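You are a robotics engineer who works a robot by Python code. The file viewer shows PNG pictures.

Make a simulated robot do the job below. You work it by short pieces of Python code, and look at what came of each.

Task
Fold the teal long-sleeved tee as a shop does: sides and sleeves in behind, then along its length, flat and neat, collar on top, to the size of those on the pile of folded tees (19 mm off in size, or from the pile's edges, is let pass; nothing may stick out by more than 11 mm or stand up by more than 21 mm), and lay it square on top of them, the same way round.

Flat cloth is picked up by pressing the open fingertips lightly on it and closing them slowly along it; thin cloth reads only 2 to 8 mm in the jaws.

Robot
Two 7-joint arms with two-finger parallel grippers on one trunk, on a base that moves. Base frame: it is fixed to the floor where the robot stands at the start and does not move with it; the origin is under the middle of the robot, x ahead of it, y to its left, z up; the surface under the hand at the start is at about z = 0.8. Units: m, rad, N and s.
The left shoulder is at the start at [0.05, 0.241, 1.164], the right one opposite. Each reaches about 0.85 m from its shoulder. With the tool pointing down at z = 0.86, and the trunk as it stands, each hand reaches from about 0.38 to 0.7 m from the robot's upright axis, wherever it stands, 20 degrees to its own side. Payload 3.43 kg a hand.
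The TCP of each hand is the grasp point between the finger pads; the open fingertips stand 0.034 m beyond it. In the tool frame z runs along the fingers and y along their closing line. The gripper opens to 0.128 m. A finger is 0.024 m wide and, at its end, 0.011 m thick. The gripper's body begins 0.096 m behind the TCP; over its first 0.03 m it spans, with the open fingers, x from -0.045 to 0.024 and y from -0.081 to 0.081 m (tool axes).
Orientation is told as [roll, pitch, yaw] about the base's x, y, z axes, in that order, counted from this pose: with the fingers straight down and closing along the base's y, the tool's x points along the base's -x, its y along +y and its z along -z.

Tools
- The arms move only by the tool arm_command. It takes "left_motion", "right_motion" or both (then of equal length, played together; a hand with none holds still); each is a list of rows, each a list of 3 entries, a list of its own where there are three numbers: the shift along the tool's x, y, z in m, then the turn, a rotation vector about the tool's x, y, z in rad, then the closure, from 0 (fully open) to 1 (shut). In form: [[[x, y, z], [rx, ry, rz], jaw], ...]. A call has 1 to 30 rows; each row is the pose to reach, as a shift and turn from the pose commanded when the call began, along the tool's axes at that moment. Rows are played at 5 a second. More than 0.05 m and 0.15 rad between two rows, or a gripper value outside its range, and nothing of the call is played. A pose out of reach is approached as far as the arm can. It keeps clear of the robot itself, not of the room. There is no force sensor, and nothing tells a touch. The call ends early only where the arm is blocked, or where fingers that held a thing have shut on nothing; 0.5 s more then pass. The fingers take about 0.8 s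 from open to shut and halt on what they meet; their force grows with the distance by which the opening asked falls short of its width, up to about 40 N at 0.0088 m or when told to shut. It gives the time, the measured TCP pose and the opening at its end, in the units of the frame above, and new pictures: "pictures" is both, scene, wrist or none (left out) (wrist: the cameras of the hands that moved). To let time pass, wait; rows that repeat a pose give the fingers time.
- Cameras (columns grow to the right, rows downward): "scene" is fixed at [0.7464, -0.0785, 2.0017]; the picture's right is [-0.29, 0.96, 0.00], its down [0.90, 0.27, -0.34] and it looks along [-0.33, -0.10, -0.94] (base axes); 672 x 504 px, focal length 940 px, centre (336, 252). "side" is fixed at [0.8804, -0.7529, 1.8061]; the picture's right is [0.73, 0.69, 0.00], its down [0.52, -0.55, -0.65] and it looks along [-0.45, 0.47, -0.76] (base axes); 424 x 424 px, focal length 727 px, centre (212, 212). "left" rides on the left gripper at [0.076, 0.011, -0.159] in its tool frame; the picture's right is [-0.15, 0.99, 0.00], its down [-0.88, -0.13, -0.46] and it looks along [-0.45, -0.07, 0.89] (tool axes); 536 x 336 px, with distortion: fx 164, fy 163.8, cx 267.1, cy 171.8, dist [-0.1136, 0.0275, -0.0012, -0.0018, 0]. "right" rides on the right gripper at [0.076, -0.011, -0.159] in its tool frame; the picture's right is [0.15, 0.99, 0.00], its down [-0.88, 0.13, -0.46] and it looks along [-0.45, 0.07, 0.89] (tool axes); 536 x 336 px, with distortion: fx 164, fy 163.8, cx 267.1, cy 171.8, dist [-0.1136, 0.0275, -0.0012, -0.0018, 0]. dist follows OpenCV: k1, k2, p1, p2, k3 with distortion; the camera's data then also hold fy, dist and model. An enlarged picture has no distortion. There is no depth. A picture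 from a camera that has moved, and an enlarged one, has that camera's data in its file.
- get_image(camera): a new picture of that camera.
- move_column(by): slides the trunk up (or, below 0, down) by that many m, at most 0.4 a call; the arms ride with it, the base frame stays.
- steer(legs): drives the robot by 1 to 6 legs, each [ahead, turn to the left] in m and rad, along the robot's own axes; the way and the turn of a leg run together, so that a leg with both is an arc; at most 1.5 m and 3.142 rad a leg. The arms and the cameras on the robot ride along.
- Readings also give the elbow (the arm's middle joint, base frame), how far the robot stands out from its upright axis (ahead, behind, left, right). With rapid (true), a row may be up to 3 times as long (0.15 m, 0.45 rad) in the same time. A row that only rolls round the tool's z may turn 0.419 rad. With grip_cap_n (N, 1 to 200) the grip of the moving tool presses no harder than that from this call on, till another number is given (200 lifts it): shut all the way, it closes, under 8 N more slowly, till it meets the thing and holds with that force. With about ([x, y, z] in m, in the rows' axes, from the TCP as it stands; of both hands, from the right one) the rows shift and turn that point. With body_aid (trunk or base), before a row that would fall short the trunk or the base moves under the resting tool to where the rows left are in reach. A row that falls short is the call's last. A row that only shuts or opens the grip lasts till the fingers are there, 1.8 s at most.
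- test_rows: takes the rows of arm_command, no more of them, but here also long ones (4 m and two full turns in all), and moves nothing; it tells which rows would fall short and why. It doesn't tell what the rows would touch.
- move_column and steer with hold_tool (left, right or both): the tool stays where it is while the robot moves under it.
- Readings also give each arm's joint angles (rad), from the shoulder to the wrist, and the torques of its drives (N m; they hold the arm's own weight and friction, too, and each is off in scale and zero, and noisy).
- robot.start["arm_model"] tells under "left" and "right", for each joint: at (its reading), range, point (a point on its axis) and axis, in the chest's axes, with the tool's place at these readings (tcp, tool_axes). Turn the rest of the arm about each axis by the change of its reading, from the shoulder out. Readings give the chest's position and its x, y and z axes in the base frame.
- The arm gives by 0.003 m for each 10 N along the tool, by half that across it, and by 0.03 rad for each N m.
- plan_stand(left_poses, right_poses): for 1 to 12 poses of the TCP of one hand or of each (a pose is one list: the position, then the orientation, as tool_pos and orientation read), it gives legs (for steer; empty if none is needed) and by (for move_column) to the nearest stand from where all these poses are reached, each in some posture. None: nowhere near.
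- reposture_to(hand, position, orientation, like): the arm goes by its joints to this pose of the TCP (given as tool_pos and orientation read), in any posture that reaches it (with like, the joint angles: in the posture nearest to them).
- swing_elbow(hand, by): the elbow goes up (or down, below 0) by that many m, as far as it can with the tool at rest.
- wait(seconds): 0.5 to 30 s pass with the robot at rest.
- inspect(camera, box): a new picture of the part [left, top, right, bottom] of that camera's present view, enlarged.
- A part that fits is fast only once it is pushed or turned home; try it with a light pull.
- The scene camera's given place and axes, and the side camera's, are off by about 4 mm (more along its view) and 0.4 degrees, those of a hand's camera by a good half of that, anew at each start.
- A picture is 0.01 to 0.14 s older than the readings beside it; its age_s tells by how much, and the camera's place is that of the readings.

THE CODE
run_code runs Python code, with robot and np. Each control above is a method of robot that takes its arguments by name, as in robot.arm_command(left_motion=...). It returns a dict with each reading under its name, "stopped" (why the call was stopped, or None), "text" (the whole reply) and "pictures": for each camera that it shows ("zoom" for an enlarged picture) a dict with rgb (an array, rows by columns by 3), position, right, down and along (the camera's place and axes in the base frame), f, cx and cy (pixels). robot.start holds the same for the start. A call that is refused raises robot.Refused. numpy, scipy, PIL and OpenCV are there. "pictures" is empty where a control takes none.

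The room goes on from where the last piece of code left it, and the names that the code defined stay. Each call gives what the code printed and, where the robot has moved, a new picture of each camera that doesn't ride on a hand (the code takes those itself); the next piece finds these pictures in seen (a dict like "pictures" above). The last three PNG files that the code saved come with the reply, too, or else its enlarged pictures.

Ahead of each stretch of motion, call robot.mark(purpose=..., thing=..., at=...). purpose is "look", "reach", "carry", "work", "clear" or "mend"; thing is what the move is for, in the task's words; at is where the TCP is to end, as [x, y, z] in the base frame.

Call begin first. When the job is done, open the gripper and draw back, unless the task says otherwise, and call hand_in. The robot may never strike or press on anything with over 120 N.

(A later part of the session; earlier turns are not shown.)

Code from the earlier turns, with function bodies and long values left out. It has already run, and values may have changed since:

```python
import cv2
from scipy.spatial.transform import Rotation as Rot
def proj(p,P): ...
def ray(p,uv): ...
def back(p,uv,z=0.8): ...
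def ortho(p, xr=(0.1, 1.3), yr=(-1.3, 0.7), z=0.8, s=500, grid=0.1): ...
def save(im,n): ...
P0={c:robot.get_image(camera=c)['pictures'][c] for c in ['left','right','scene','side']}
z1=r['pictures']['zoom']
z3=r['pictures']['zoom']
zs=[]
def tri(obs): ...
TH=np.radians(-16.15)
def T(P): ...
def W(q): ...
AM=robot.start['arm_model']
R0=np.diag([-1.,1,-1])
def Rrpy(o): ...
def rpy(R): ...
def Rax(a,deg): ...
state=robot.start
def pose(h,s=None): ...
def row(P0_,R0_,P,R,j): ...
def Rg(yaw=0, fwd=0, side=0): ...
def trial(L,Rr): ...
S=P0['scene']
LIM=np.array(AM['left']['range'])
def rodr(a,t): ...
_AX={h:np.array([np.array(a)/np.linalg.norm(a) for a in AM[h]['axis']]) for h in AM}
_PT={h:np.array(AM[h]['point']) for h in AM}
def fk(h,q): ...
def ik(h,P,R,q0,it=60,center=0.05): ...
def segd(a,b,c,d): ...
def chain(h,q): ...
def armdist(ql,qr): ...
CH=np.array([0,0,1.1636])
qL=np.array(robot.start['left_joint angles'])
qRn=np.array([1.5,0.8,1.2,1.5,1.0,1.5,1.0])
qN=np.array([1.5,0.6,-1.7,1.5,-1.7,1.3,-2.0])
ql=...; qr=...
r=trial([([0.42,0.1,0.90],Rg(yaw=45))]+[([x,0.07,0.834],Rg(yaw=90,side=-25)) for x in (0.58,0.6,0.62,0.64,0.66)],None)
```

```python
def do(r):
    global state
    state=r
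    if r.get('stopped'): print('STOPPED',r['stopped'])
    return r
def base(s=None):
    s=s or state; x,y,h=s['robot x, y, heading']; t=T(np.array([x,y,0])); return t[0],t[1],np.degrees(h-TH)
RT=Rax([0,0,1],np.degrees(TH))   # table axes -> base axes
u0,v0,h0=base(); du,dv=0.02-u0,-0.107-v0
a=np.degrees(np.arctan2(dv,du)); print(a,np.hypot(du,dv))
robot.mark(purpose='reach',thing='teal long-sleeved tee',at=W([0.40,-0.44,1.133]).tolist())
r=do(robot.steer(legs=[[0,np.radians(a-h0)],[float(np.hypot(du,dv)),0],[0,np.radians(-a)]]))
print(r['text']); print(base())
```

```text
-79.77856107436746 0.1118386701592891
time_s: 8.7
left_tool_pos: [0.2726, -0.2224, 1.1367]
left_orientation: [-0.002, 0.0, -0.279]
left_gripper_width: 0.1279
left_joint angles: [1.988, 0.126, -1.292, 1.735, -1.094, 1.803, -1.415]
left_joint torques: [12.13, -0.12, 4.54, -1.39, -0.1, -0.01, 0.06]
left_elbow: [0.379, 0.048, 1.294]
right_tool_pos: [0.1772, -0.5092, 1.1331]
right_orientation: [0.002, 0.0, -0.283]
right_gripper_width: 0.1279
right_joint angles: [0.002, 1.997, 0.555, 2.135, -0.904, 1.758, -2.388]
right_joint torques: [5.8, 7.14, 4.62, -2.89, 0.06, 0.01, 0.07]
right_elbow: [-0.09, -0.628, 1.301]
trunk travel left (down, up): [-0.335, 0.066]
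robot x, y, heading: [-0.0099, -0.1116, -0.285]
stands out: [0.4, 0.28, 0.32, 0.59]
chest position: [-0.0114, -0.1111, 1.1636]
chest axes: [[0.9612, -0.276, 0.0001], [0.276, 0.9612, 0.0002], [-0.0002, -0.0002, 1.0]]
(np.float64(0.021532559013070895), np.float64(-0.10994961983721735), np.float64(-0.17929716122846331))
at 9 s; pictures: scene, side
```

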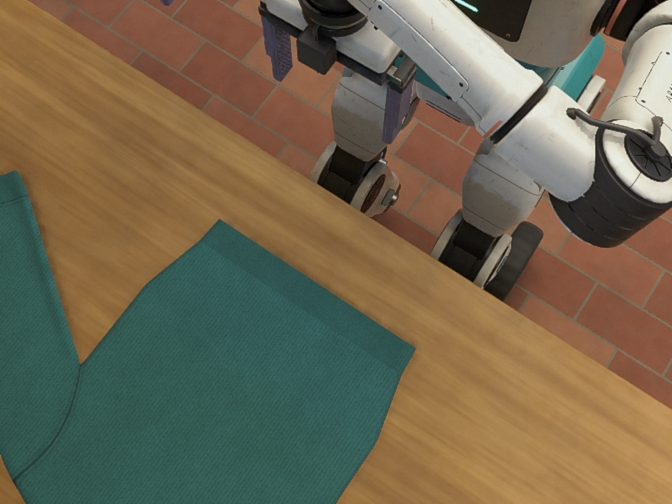

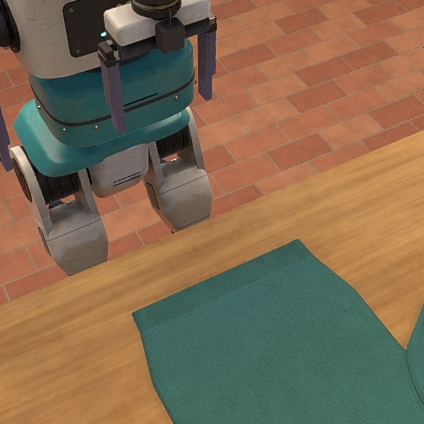

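```python
from scipy.spatial.transform import Slerp, RotationSpline
from scipy.interpolate import PchipInterpolator, CubicSpline
cmd={}
def sync(*hs):
    for h in hs or ('left','right'):
        p,R=pose(h); w=state[h+'_gripper_width']
        cmd[h]=[T(p),RT.T@R,cmd[h][2] if h in cmd else 0.0]
sync()
def meas(h):
    p,R=pose(h); return T(p),RT.T@R
def chest():
    return np.array(state['chest position']),np.array(state['chest axes']).T
def ikT(h,P,R,q0=None,**k):
    c,A=chest(); q0=state[h+'_joint angles'] if q0 is None else q0
    return ik(h,A.T@(W(P)-c),A.T@RT@R,q0,**k)
def jaw(w): return float(np.clip(1-w/0.128,0,1))
def path(h,wps,n=None,step=0.04,ang=0.12):
    # wps: list of (pos,R,jaw) after the present pose; smooth through them; returns dense function
    Ps=np.array([cmd[h][0]]+[np.array(w[0],float) for w in wps]); Rs=Rot.from_matrix([cmd[h][1]]+[w[1] for w in wps]); Js=np.array([cmd[h][2]]+[w[2] for w in wps],float)
    d=np.maximum(np.linalg.norm(np.diff(Ps,axis=0),axis=1)/step,(Rs[:-1].inv()*Rs[1:]).magnitude()/ang); d=np.maximum(d,0.3)
    return Ps,Rs,Js,d
def plan(L=None,R=None,step=0.035,ang=0.11,n=None,ease=True):
    hs={h:path(h,w,step=step,ang=ang) for h,w in (('left',L),('right',R)) if w}
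    if len(hs)==2 and len(L)==len(R):
        d=np.maximum(hs['left'][3],hs['right'][3]); ds={h:d for h in hs}
    else: ds={h:hs[h][3] for h in hs}
    N=n or int(np.ceil(max(d.sum() for d in ds.values())*(1.12 if ease else 1)))
    N=max(N,1)
    while True:
        s=np.arange(1,N+1)/N
        if ease and N>3:
            a=0.15; vv=1/(1-a); s=np.where(s<a,vv*s*s/(2*a),np.where(s>1-a,1-vv*(1-s)**2/(2*a),vv*(s-a/2)))
        out={}; ok=True
        for h,(Ps,Rs,Js,_) in hs.items():
            t=np.r_[0,np.cumsum(ds[h])]; t/=t[-1]; s=np.clip(s,0,1)
            P=PchipInterpolator(t,Ps)(s); Rr=Slerp(t,Rs)(s); J=np.interp(s,t,Js)
            out[h]=[(P[i],Rr[i].as_matrix(),float(J[i])) for i in range(N)]
            PP=np.vstack([Ps[:1],P]); RR=Rot.concatenate([Rs[0],Rr])
            if np.linalg.norm(np.diff(PP,axis=0),axis=1).max()>0.049 or (RR[:-1].inv()*RR[1:]).magnitude().max()>0.145: ok=False
        if ok: return out
        N+=1
def rows_of(tr,i0=0,i1=None):
    return {h+'_motion':[row(cmd[h][0],cmd[h][1],P,R,j) for P,R,j in tr[h][i0:i1]] for h in tr}
def test(tr):
    N=len(next(iter(tr.values()))); k=int(np.ceil(N/30))
    t2={h:tr[h][::-1][::k][::-1] for h in tr}
    r=robot.test_rows(**rows_of(t2)); print('test',N,r['text']); return 'short' not in r['text'] or 'no row' in r['text'] or 'none' in r['text'].lower()
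def report(hs=('left','right')):
    for h in hs:
        p,R=meas(h); print(h,'at',p,'err mm',((p-cmd[h][0])*1000).round(1),'ang',round(Rot.from_matrix(R@cmd[h][1].T).magnitude(),3),'w',state[h+'_gripper_width'],'q',state[h+'_joint angles'])
def run(tr,quiet=False,**kw):
    N=len(next(iter(tr.values()))); k=int(np.ceil(N/30)); m=int(np.ceil(N/k))
    for i in range(0,N,m):
        r=do(robot.arm_command(**rows_of(tr,i,i+m),**kw))
        for h in tr: cmd[h]=list(tr[h][min(i+m,N)-1])
        if r.get('stopped') or 'short' in r['text']:
            print(r['text']); report(tr.keys()); raise RuntimeError('stopped')
    if not quiet: report(tr.keys())
    return r
def mark(p,thing,at): robot.mark(purpose=p,thing=thing,at=W(np.array(at,float)).tolist())
def orthoT(p,ur=(0.25,1.0),vr=(-0.9,0.45),z=0.8,s=800,grid=0.05):
    q=dict(p)
    for k in ('position','right','down','along'): q[k]=T(p[k])
    return ortho(q,xr=ur,yr=vr,z=z,s=s,grid=grid)
def bT(p,uv,z=0.8): return T(back(p,uv,z))
def img(c): return robot.get_image(camera=c)['pictures'][c]
def zoom(c,box): return robot.inspect(camera=c,box=[int(b) for b in box])['pictures']['zoom']
Pg=np.array([0.53,-0.55,1.06]); Rgo=Rg(yaw=-39)
q,e,_=ikT('right',Pg,Rgo,qN); print(q,e)
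mark('reach','right sleeve cuff of the teal tee',Pg)
r=do(robot.reposture_to(hand='right',position=W(Pg).tolist(),orientation=rpy(RT@Rgo).tolist(),like=q.tolist()))
print(r['text']); sync('right')
A1=img('right'); save(cv2.resize(A1['rgb'],None,fx=2,fy=2,interpolation=cv2.INTER_CUBIC),'a.png'); save(orthoT(A1),'b.png')
```

```text
[ 2.0004  1.0009 -1.8107  1.2508 -1.3928  1.7611 -2.2196] 2.8456557812624015e-16
time_s: 12.9
left_tool_pos: [0.2728, -0.222, 1.1367]
left_orientation: [-0.002, 0.0, -0.279]
left_gripper_width: 0.1279
left_joint angles: [1.995, 0.126, -1.295, 1.733, -1.089, 1.801, -1.419]
left_joint torques: [12.23, -0.32, 4.52, -1.32, -0.09, -0.11, 0.06]
left_elbow: [0.378, 0.049, 1.295]
right_tool_pos: [0.3566, -0.6752, 1.0603]
right_orientation: [-0.002, 0.003, -0.962]
right_gripper_width: 0.1279
right_joint angles: [1.969, 1.002, -1.758, 1.244, -1.415, 1.784, -2.22]
right_joint torques: [12.7, -3.78, 6.12, -0.29, -0.02, -0.02, 0.09]
right_elbow: [0.066, -0.644, 1.231]
trunk travel left (down, up): [-0.335, 0.066]
robot x, y, heading: [-0.0099, -0.1116, -0.285]
stands out: [0.57, 0.28, 0.32, 0.55]
chest position: [-0.0113, -0.1109, 1.1628]
chest axes: [[0.9612, -0.2757, 0.0001], [0.2757, 0.9612, -0.0001], [0.0, 0.0001, 1.0]]
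at 13 s; pictures: scene, side, a.png, b.png
```

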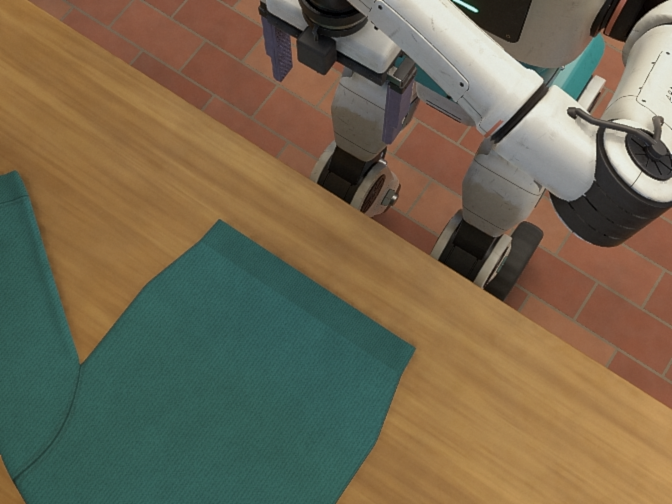

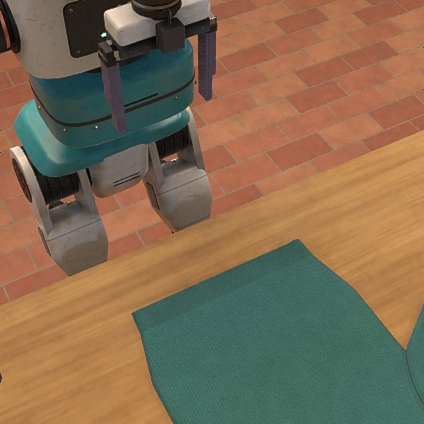

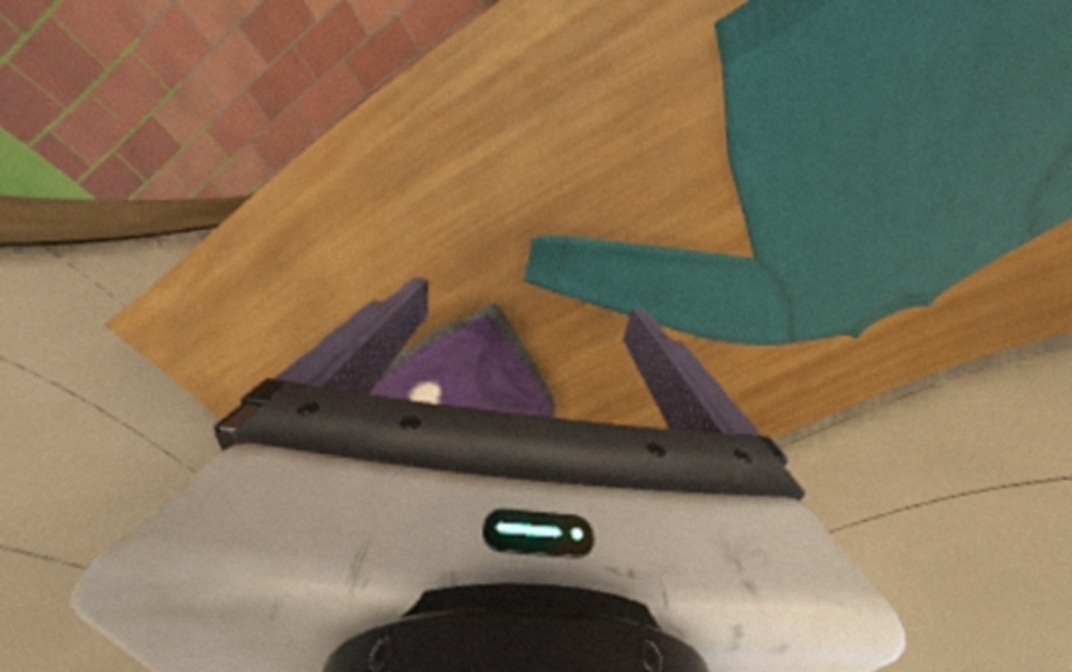

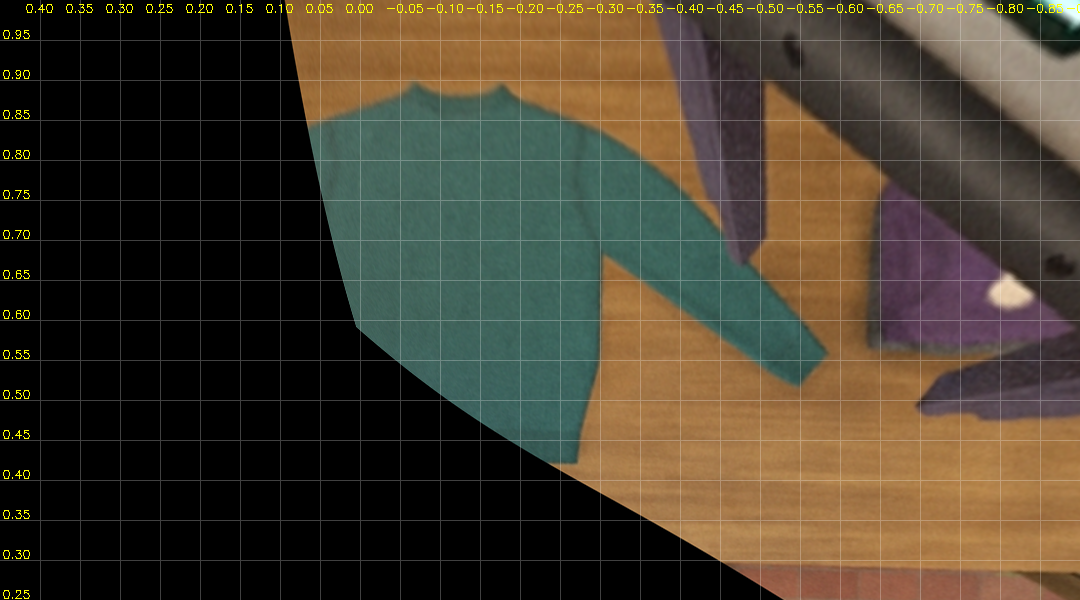

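```python
y1=zoom('right',[380,120,490,185]); y2=zoom('right',[235,105,305,150]); y3=zoom('right',[180,145,285,212]); y4=zoom('right',[335,0,405,45])
save(np.vstack([np.hstack([y1['rgb'],y2['rgb']]),np.hstack([y3['rgb'],y4['rgb']])]),'a.png')
y5=zoom('scene',[0,130,112,214]); save(y5['rgb'],'b.png')
save(orthoT(y1,ur=(0.75,0.95),vr=(-0.35,0.05),s=2500),'c.png')
```

```text
at 13 s; pictures: a.png, b.png, c.png
```

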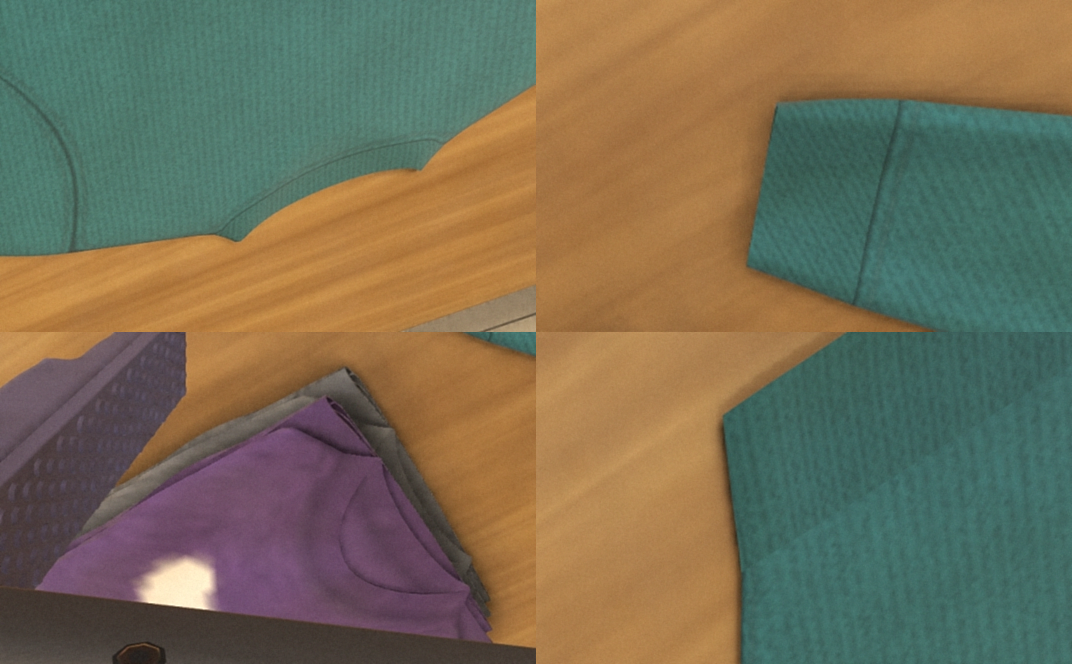

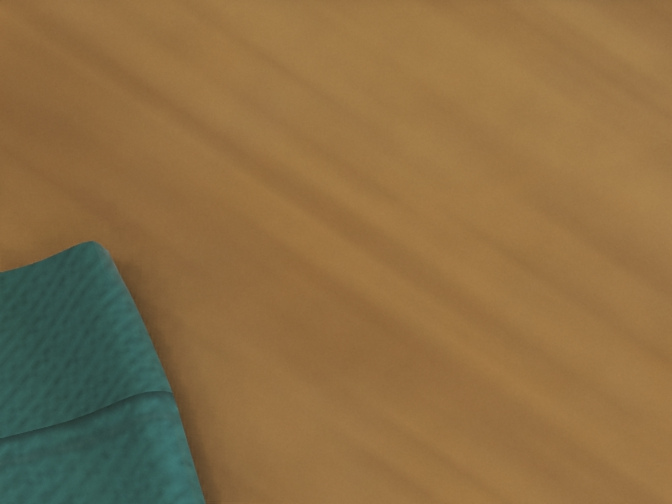

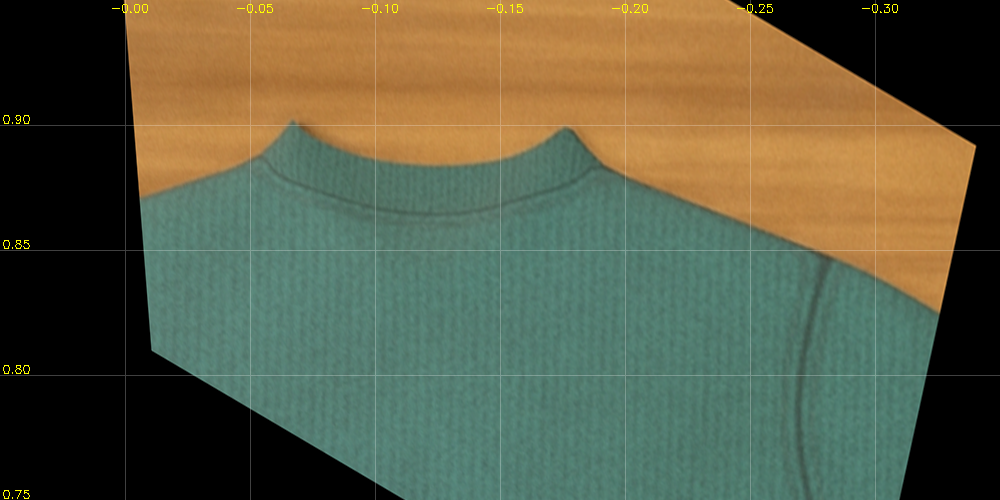

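```python
def triT(obs):
    X,e=tri(obs); return T(X),round(e,4)
print('cuff in',triT([(y2,(242,103)),(z1,(498,138))]),triT([(y2,(242,103)),(z1,(498,138)),(y5,(96,241))]))
print('cuff out',triT([(y2,(211,266)),(z1,(456,162))]))
print('hem',triT([(y4,(188,84)),(P0['right'],(250.5,130.5))]),triT([(y4,(188,84)),(z3,(68,102))]),triT([(y4,(188,84)),(P0['scene'],(220,219))]))
print('purple near collar corner',triT([(y3,(327,64)),(zs[1],(357,193))]))
print('grey near collar corner',triT([(y3,(346,35)),(zs[1],(432,187))]))
print('purple HPS near',triT([(y3,(381,125)),(zs[1],(374,283))]))
print('purple HPS far',triT([(y3,(468,259)),(zs[2],(374,228))]))
print('purple neck front',triT([(y3,(351,233)),(zs[2],(248,108))]))
for z in (0.84,0.85,0.86,0.87):
    print(z,bT(zs[0],[[141,62]],z),bT(zs[3],[[190,195]],z),bT(zs[2],[[362,288]],z),bT(zs[1],[[357,193]],z))
for z in (0.81,0.82,0.83,0.84):
    print('grey',z,bT(zs[0],[[250,45]],z),bT(zs[2],[[410,262]],z),bT(zs[1],[[432,187]],z))
```

```text
cuff in (array([ 0.5184, -0.5455,  0.7993]), np.float64(0.0001)) (array([ 0.517 , -0.5447,  0.8032]), np.float64(0.0012))
cuff out (array([ 0.5624, -0.5837,  0.8017]), np.float64(0.001))
hem (array([ 0.423 , -0.2691,  0.7992]), np.float64(0.0008)) (array([ 0.4224, -0.2702,  0.8001]), np.float64(0.0001)) (array([ 0.4203, -0.2663,  0.7943]), np.float64(0.0016))
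purple near collar corner (array([ 0.5659, -0.6402,  0.8393]), np.float64(0.0005))
grey near collar corner (array([ 0.5655, -0.6319,  0.8083]), np.float64(0.0006))
purple HPS near (array([ 0.6119, -0.6362,  0.8354]), np.float64(0.0008))
purple HPS far (array([ 0.7185, -0.6415,  0.8293]), np.float64(0.0014))
purple neck front (array([ 0.6585, -0.6847,  0.8449]), np.float64(0.0016))
0.84 [[ 0.5744 -0.8557  0.84  ]] [[ 0.7537 -0.86    0.84  ]] [[ 0.7525 -0.6385  0.84  ]] [[ 0.5659 -0.6395  0.84  ]]
0.85 [[ 0.5683 -0.8427  0.85  ]] [[ 0.7437 -0.847   0.85  ]] [[ 0.7424 -0.6303  0.85  ]] [[ 0.5601 -0.6313  0.85  ]]
0.86 [[ 0.5623 -0.8297  0.86  ]] [[ 0.7337 -0.8339  0.86  ]] [[ 0.7324 -0.6222  0.86  ]] [[ 0.5542 -0.6231  0.86  ]]
0.87 [[ 0.5562 -0.8167  0.87  ]] [[ 0.7236 -0.8208  0.87  ]] [[ 0.7224 -0.614   0.87  ]] [[ 0.5483 -0.6149  0.87  ]]
grey 0.81 [[ 0.5641 -0.8484  0.81  ]] [[ 0.7527 -0.6383  0.81  ]] [[ 0.5651 -0.6303  0.81  ]]
grey 0.82 [[ 0.5586 -0.8364  0.82  ]] [[ 0.7433 -0.6307  0.82  ]] [[ 0.5596 -0.6229  0.82  ]]
grey 0.83 [[ 0.5532 -0.8244  0.83  ]] [[ 0.7339 -0.623   0.83  ]] [[ 0.5541 -0.6154  0.83  ]]
grey 0.84 [[ 0.5477 -0.8124  0.84  ]] [[ 0.7246 -0.6154  0.84  ]] [[ 0.5486 -0.6079  0.84  ]]
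at 13 s; pictures: none, as the robot has not moved
```

```python
M=np.array([0.540,-0.565,0]); e_=np.array([0.655,0.756,0])
c=M+e_*0.0255
Rc=Rg(yaw=-41)
tr=plan(R=[(c+[0,0,0.90],Rc,jaw(0.045)),(c+[0,0,0.842],Rc,jaw(0.045))])
test(tr)
mark('reach','right sleeve cuff of the teal tee',c+[0,0,0.834])
run(tr); print(state['right_joint torques'])
A=img('right'); zz=zoom('right',[200,100,340,190]); save(zz['rgb'],'a.png')
```

```text
test 8 every row is in reach
right at [ 0.5569 -0.5467  0.8412] err mm [ 0.2 -0.9 -0.8] ang 0.006 w 0.0449 q [1.543, 0.944, -1.829, 1.169, -1.473, 1.302, -2.215]
[13.75, -0.64, 5.7, -0.51, 0.02, -0.11, 0.03]
at 15 s; pictures: scene, side, a.png
```

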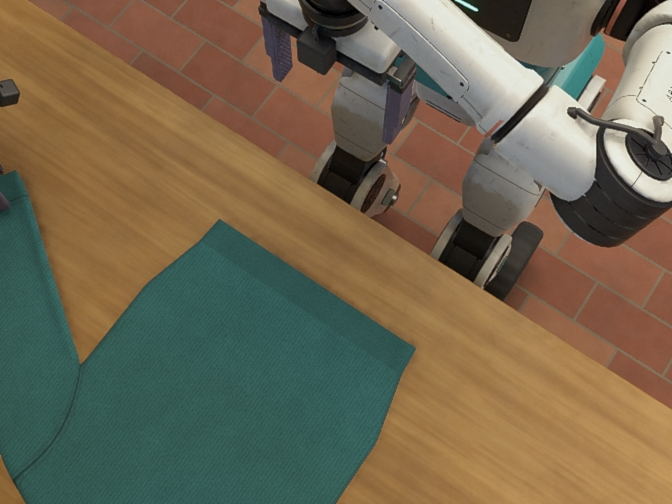

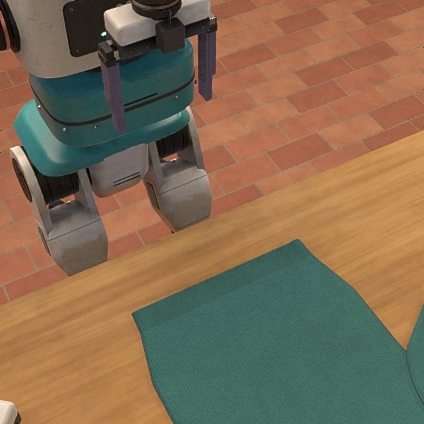

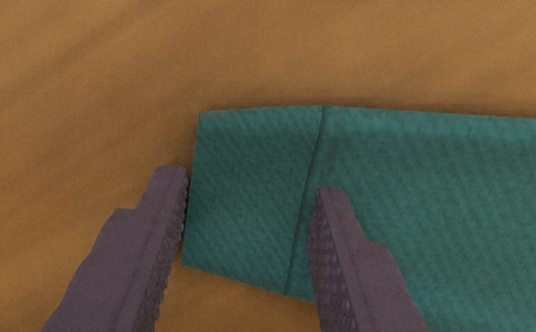

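```python
def force(h,t0):
    q=np.array(state[h+'_joint angles']); p,Rt,pts,axs=fk(h,q); Jz=np.cross(axs,p-pts)[:,2]
    dt=np.array(state[h+'_joint torques'])-t0
    return -(Jz@dt)/(Jz@Jz)
t0=np.array(state['right_joint torques'])
c=c+e_*0.003
for z in (0.8355,0.833):
    run({'right':[(c+[0,0,z],Rc,jaw(0.045))]}); print(state['right_joint torques'],force('right',t0))
zz=zoom('right',[200,100,340,190]); save(zz['rgb'],'a.png')
```

```text
right at [ 0.5593 -0.544   0.8366] err mm [ 0.6 -0.5  1.1] ang 0.005 w 0.0449 q [1.532, 0.93, -1.829, 1.155, -1.473, 1.295, -2.206]
[13.44, -1.01, 5.1, 0.05, 0.13, -0.09, 0.1] 1.0730390124588094
right at [ 0.5594 -0.5439  0.8363] err mm [ 0.7 -0.4  3.3] ang 0.004 w 0.0449 q [1.531, 0.929, -1.827, 1.154, -1.475, 1.293, -2.206]
[11.2, -1.53, 4.54, -0.11, 0.28, -0.37, 0.06] 5.018237034692419
at 16 s; pictures: scene, side, a.png
```

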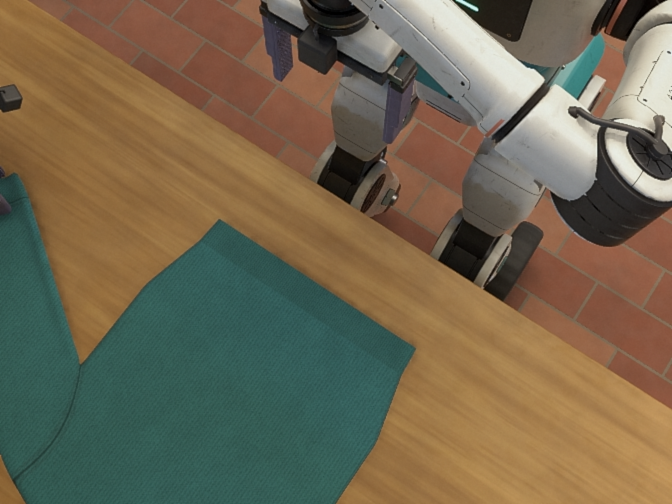

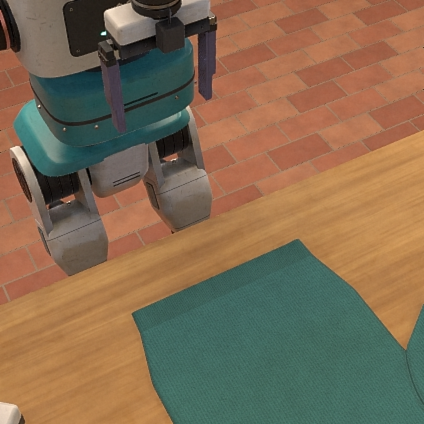

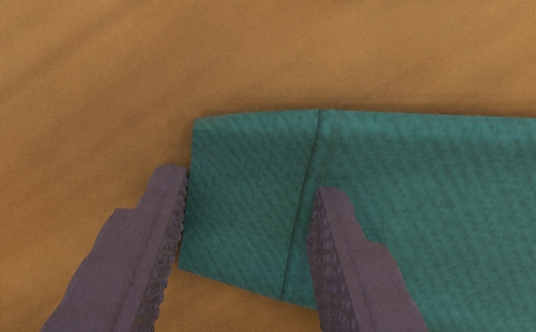

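```python
def pinch(sh,n=8):
    tr={}
    for h,d in sh.items():
        P,R,j=cmd[h]; tr[h]=[(P+np.array(d)*(i+1)/n,R,j+(1-j)*(i+1)/n) for i in range(n)]+[(P+np.array(d),R,1.0)]
    return run(tr)
mark('work','right sleeve cuff of the teal tee',cmd['right'][0]+e_*0.012)
pinch({'right':e_*0.012})
zz=zoom('right',[200,100,340,190]); save(zz['rgb'],'a.png')
save(zoom('scene',[0,130,168,256])['rgb'],'b.png')
```

```text
right at [ 0.5673 -0.5351  0.8361] err mm [ 0.8 -0.7  3.1] ang 0.007 w 0.0035 q [1.527, 0.894, -1.824, 1.129, -1.477, 1.297, -2.196]
at 18 s; pictures: scene, side, a.png, b.png
```

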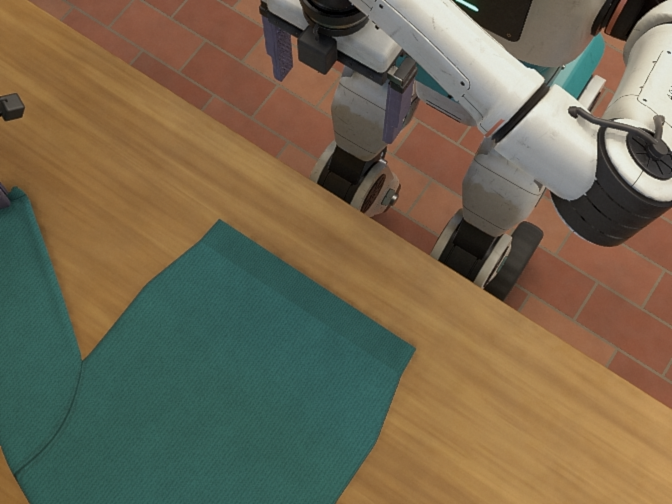

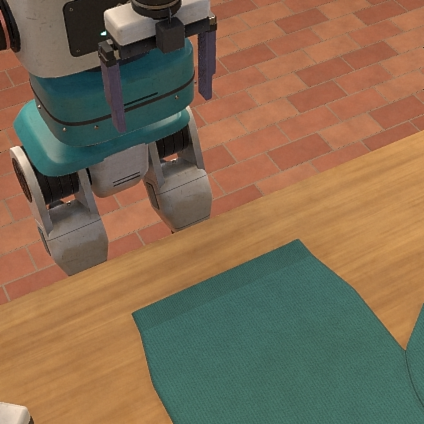

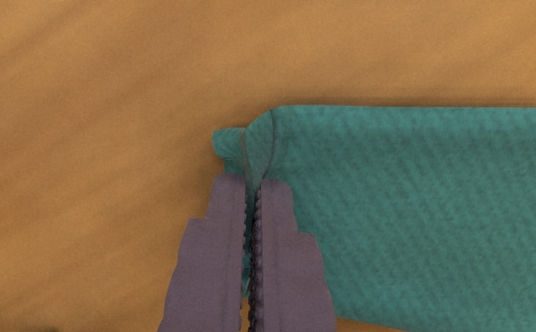

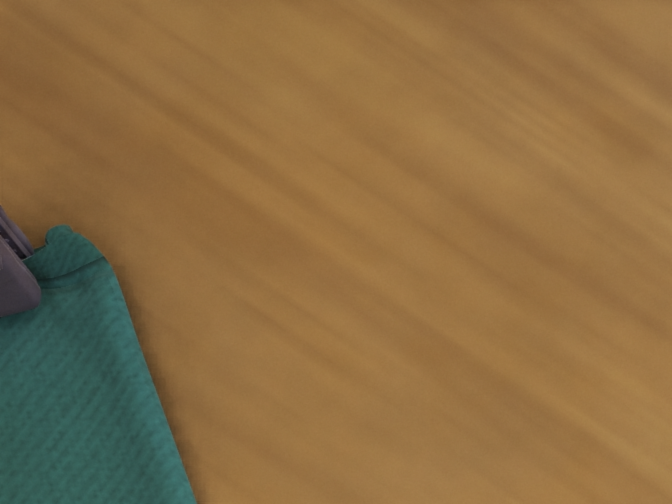

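```python
def Rh(yaw=0,side=0,fwd=0): return Rax([0,0,1],yaw)@Rax([1,0,0],side)@Rax([0,1,0],-fwd)@R0
def tipw(P,R,j): return (np.array(P,float)-0.034*R[:,2],R,j)
def tip(h,m=False):
    p,R=meas(h) if m else cmd[h][:2]
    return p+0.034*R[:,2]
Rw=[tipw([0.566,-0.515,0.85],Rh(-36,5,3),1),tipw([0.561,-0.44,0.925],Rh(-20,10,12),1),tipw([0.549,-0.325,0.96],Rh(5,0,22),1)]
Lw=[([0.38,-0.04,1.13],Rh(8),0.1),([0.47,0.12,1.10],Rh(22),0.3),([0.55,0.29,1.04],Rh(38),jaw(0.06))]
tr=plan(L=Lw,R=Rw,step=0.035)
test(tr); mark('work','right sleeve of the teal tee',Rw[-1][0]); run(tr)
A=img('right'); B=img('left')
save(np.vstack([A['rgb'],B['rgb']]),'a.png'); save(orthoT(B),'b.png')
```

```text
test 16 every row is in reach
left at [0.5502 0.2909 1.0399] err mm [ 0.2  0.9 -0.1] ang 0.004 w 0.0608 q [1.852, 0.92, -1.655, 1.243, -1.45, 1.758, -2.155]
right at [ 0.5371 -0.3265  0.9908] err mm [ 0.8 -0.4 -0.7] ang 0.008 w 0.0035 q [1.822, 0.899, -1.733, 1.93, -1.728, 1.319, -2.166]
at 22 s; pictures: scene, side, a.png, b.png
```

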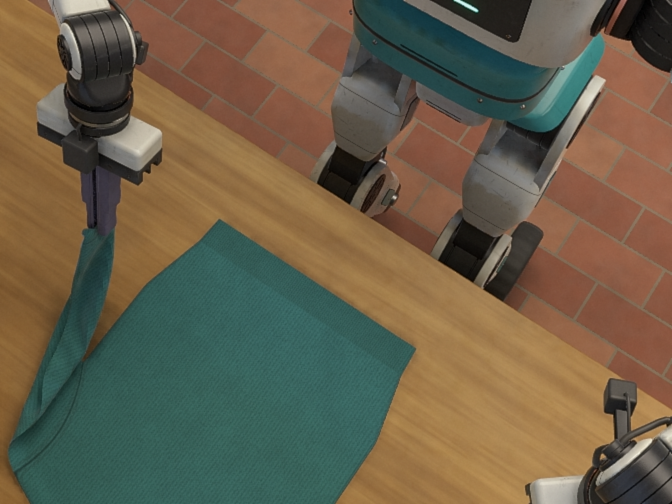

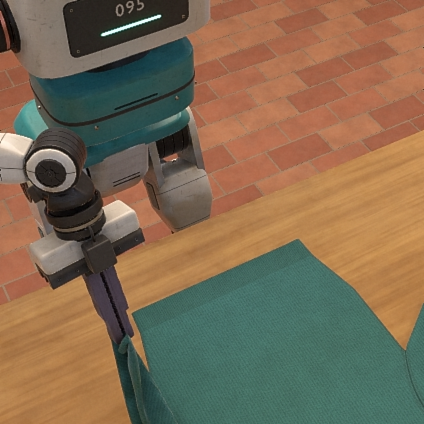

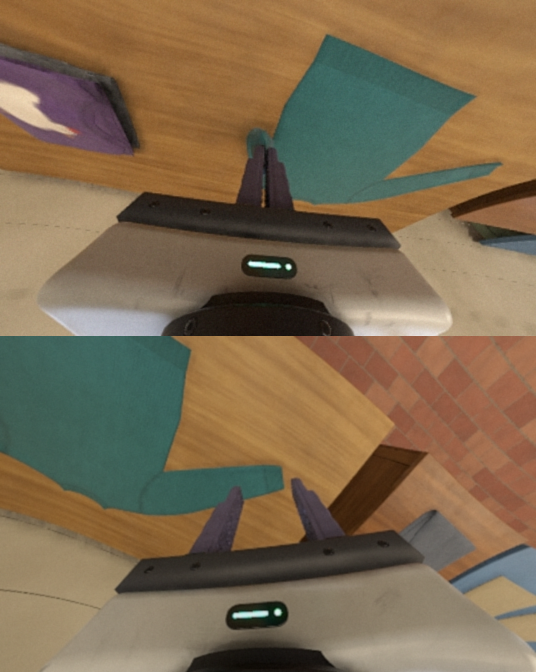

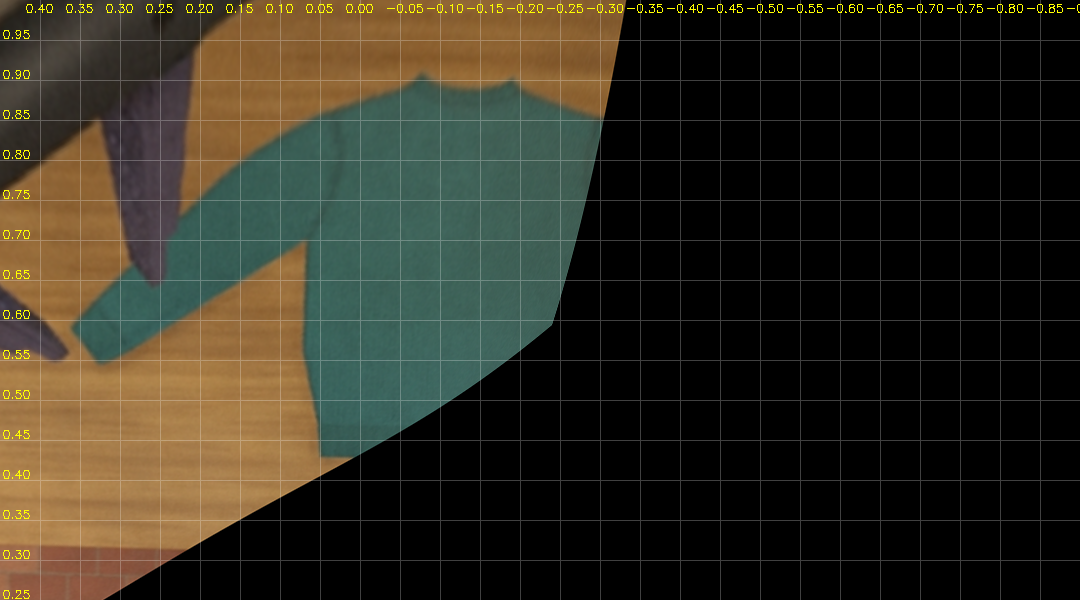

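```python
pz1=zoom('right',[0,40,145,160]); 
lz1=zoom('left',[240,105,310,165])
Rw=[tipw([0.538,-0.225,0.925],Rh(28,-16,12),1),tipw([0.530,-0.155,0.858],Rh(48,-30,3),1),tipw([0.527,-0.133,0.816],Rh(52,-35,0),1)]
tr=plan(R=Rw,step=0.03)
test(tr); mark('work','right sleeve of the teal tee',Rw[-1][0]); run(tr)
A=img('right'); S=img('scene')
save(np.vstack([A['rgb'],pz1['rgb'],lz1['rgb']]),'a.png'); save(orthoT(S,ur=(0.3,0.92),vr=(-0.45,0.2),s=1400),'b.png')
```

```text
test 12 every row is in reach
right at [ 0.5123 -0.1217  0.8434] err mm [ 0.6 -0.7 -0.5] ang 0.008 w 0.0035 q [1.625, -0.082, -2.044, 1.499, -1.96, 1.503, -2.363]
at 25 s; pictures: scene, side, a.png, b.png
```

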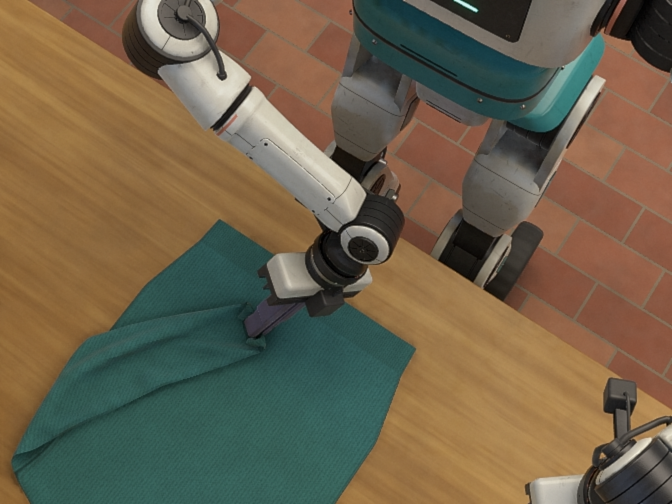

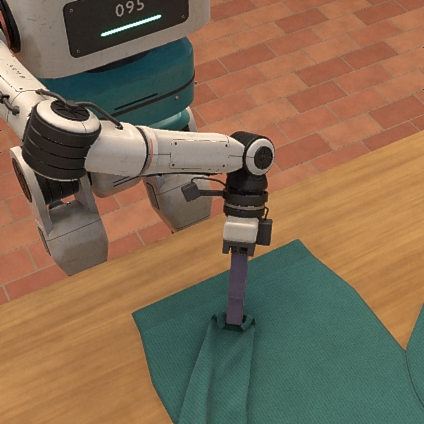

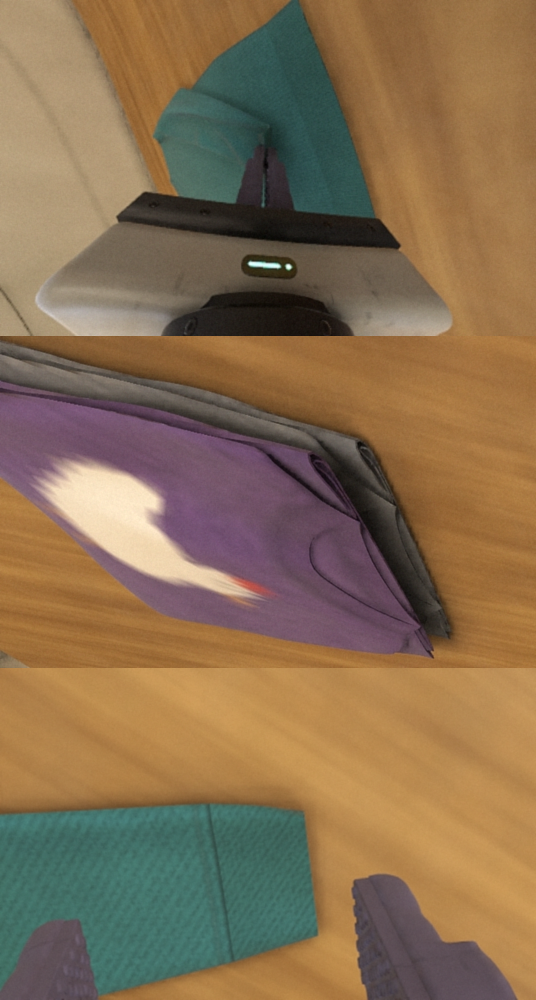

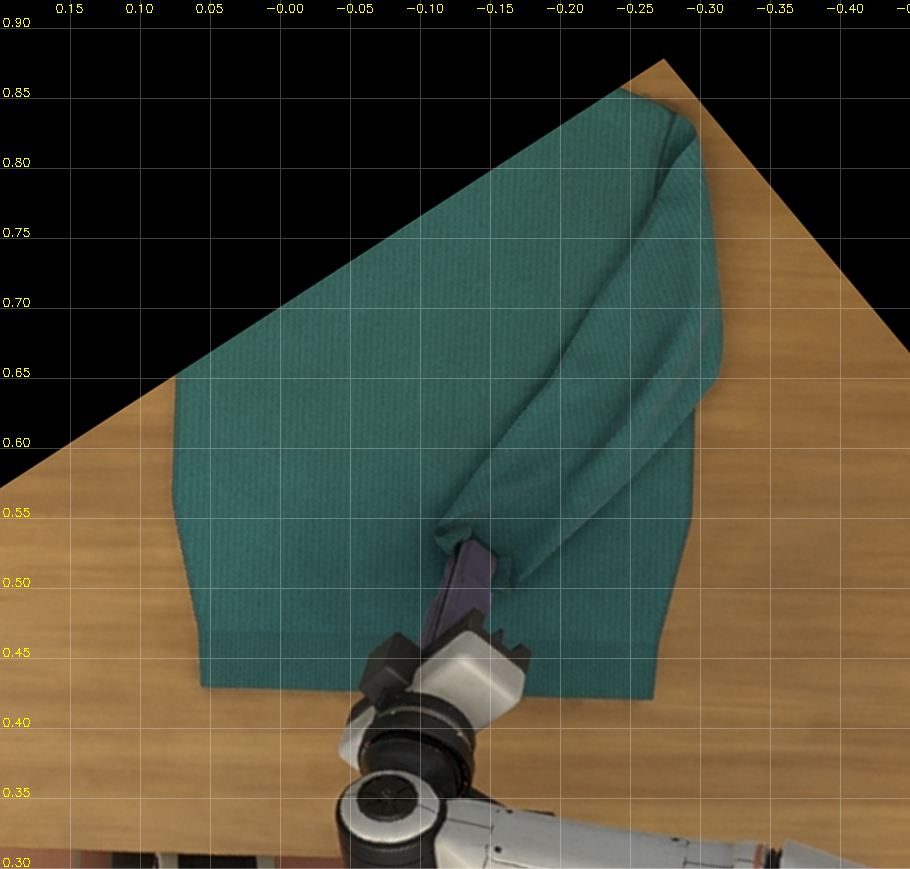

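```python
Rr_=Rh(52,-35,0); o=np.array([-0.79,0.61,0])
t_=tip('right')
tr={'right':[tipw(t_+[0,0.005,0],Rr_,1),tipw(t_+[0,0.008,0.002],Rr_,jaw(0.014)),tipw(t_+[0,0.008,0.005]+o*0.003,Rr_,jaw(0.024)),tipw(t_+[0,0.008,0.007]+o*0.008,Rr_,jaw(0.032)),
 tipw(t_+[0,0.008,0.010]+o*0.018,Rr_,jaw(0.036)),tipw(t_+[0,0.008,0.018]+o*0.032,Rr_,jaw(0.04)),tipw(t_+[0,0.008,0.04]+o*0.05,Rr_,jaw(0.045))]}
cs=dict(cmd); cmd['right']=list(tr['right'][-1])
t2=plan(R=[([0.45,-0.13,0.93],Rh(35,-20,0),jaw(0.045)),([0.43,-0.27,0.98],Rh(0,0,0),jaw(0.045))],step=0.04,ang=0.125); cmd.update(cs)
tr['right']+=t2['right']
test(tr); mark('clear','right sleeve of the teal tee',tr['right'][-1][0]); run(tr)
A=img('right'); S=img('scene')
save(zoom('scene',[0,260,325,504])['rgb'],'a.png'); save(orthoT(S,ur=(0.3,0.92),vr=(-0.45,0.2),s=1400),'b.png')
print(bT(lz1,[[304,143],[317,266]]))
```

```text
test 17 every row is in reach
right at [ 0.4301 -0.2708  0.9793] err mm [ 0.1 -0.8 -0.7] ang 0.006 w 0.0452 q [1.742, 0.749, -1.602, 1.97, -1.428, 1.597, -1.913]
[[0.5441 0.3287 0.8   ]
 [0.5911 0.3652 0.8   ]]
at 29 s; pictures: scene, side, a.png, b.png
```

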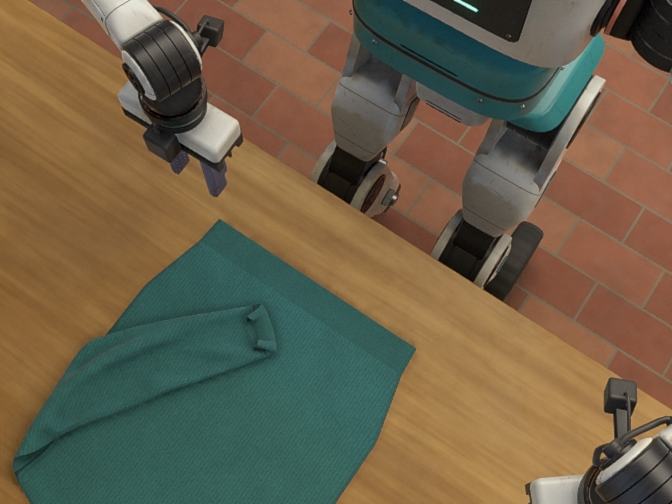

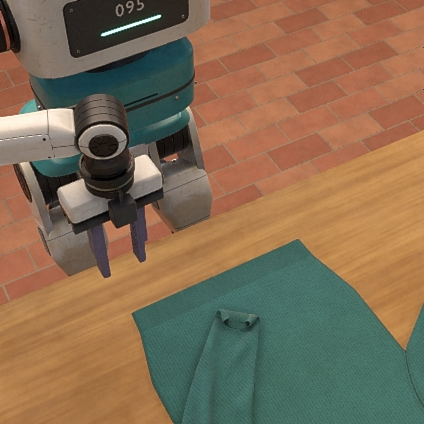

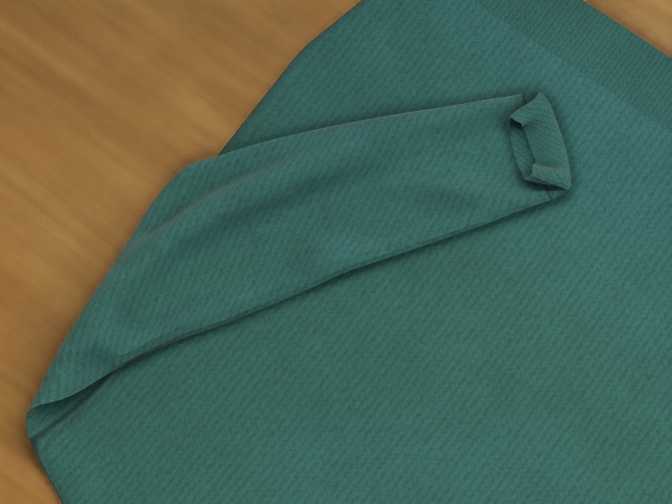

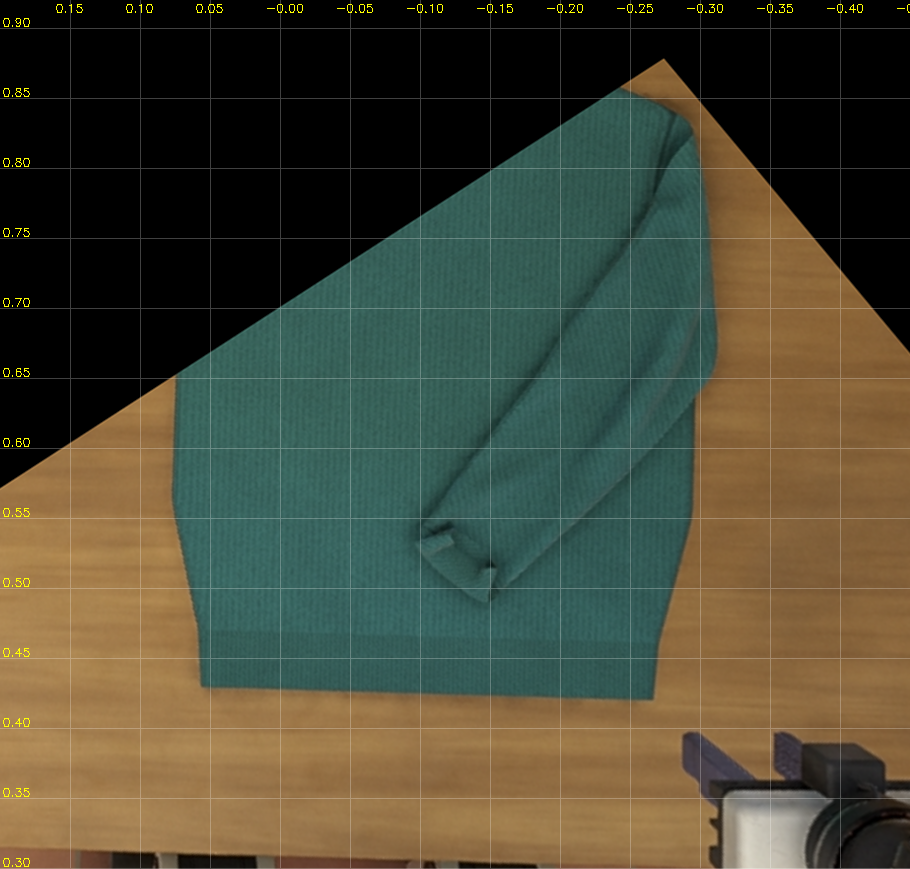

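```python
c1=zoom('scene',[205,285,317,369]); c2=zoom('side',[200,285,271,356]); 
uv=proj(A,W([0.52,-0.125,0.81])); c3=zoom('right',[uv[0]-35,uv[1]-22,uv[0]+35,uv[1]+22])
save(c1['rgb'],'a.png'); save(c2['rgb'],'b.png'); save(c3['rgb'],'c.png')
```

```text
at 29 s; pictures: a.png, b.png, c.png
```

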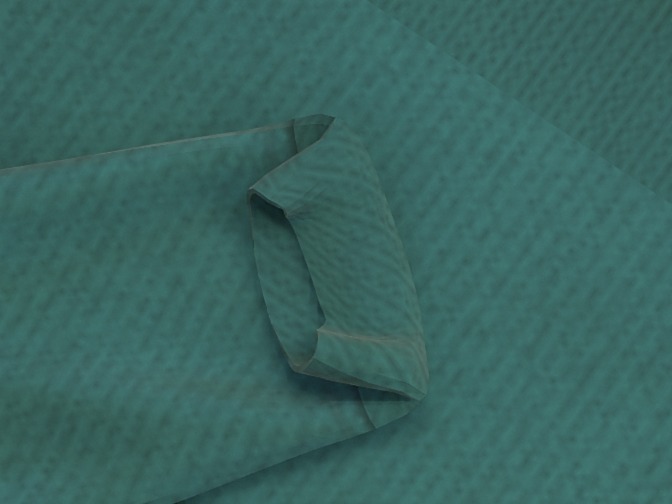

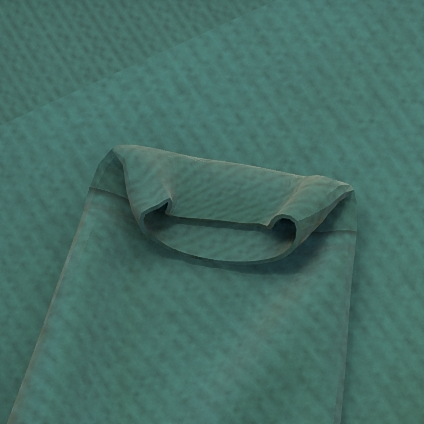

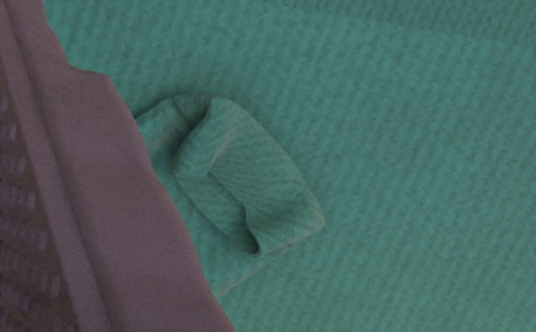

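```python
for a,b in [((325,325),(272,222)),((285,212),(168,201)),((316,345),(283,217)),((332,117),(115,147)),((425,395),(352,188)),((295,120),(90,188)),((372,428),(355,231)),((262,300),(225,262))]:
    print(triT([(c1,a),(c2,b)]))
```

```text
(array([ 0.5374, -0.1173,  0.8144]), np.float64(0.0042))
(array([ 0.5209, -0.1387,  0.8182]), np.float64(0.003))
(array([ 0.542 , -0.1157,  0.8207]), np.float64(0.0029))
(array([ 0.498 , -0.1421,  0.8174]), np.float64(0.0036))
(array([ 0.5375, -0.0913,  0.8104]), np.float64(0.0038))
(array([ 0.5006, -0.1511,  0.8074]), np.float64(0.0033))
(array([ 0.5491, -0.0973,  0.8092]), np.float64(0.0034))
(array([ 0.5393, -0.133 ,  0.8097]), np.float64(0.0041))
at 29 s; pictures: none, as the robot has not moved
```

```python
ML=np.array([0.5676,0.348,0]); eL=np.array([0.613,-0.790,0]); RcL=Rh(37.8)
cL=ML+eL*0.017
cc=np.array([0.528,-0.129,0]); Rb=Rh(52,-8)
Lw=[(cL+[0,0,0.95],RcL,jaw(0.04)),(cL+[0,0,0.88],RcL,jaw(0.032)),(cL+[0,0,0.842],RcL,jaw(0.032))]
Rw=[tipw(cc-o*0.03+[-0.02,-0.03,0.89],Rh(35,-4),0.9),tipw(cc-o*0.03+[0,0,0.835],Rb,1),tipw(cc-o*0.028+[0,0,0.8105],Rb,1)]
tr=plan(L=Lw,R=Rw,step=0.035)
test(tr); mark('mend','right cuff of the teal tee',Rw[-1][0]); run(tr)
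Rw=[tipw(cc+o*0.045+[0,0,0.8095],Rb,1),tipw(cc+o*0.062+[0,0,0.825],Rb,1)]
tr=plan(R=Rw,step=0.012); run(tr)
c1=zoom('scene',[185,265,353,391]); save(c1['rgb'],'a.png'); c2=zoom('side',[180,265,291,376]); save(c2['rgb'],'b.png')
zl=zoom('left',[196,100,336,190]); save(zl['rgb'],'c.png')
```

```text
test 11 every row is in reach
left at [0.5781 0.335  0.8418] err mm [ 0.1  0.5 -0.2] ang 0.002 w 0.0328 q [1.496, 0.859, -1.752, 1.002, -1.484, 1.346, -2.347]
right at [ 0.5467 -0.1434  0.8441] err mm [ 0.3 -0.2 -0.1] ang 0.006 w 0.0 q [1.513, 0.168, -1.766, 1.299, -1.712, 1.386, -2.878]
right at [ 0.4757 -0.089   0.8585] err mm [ 0.4 -0.7 -0.2] ang 0.009 w 0.0 q [1.538, 0.086, -1.756, 1.485, -1.716, 1.445, -2.618]
at 34 s; pictures: scene, side, a.png, b.png, c.png
```

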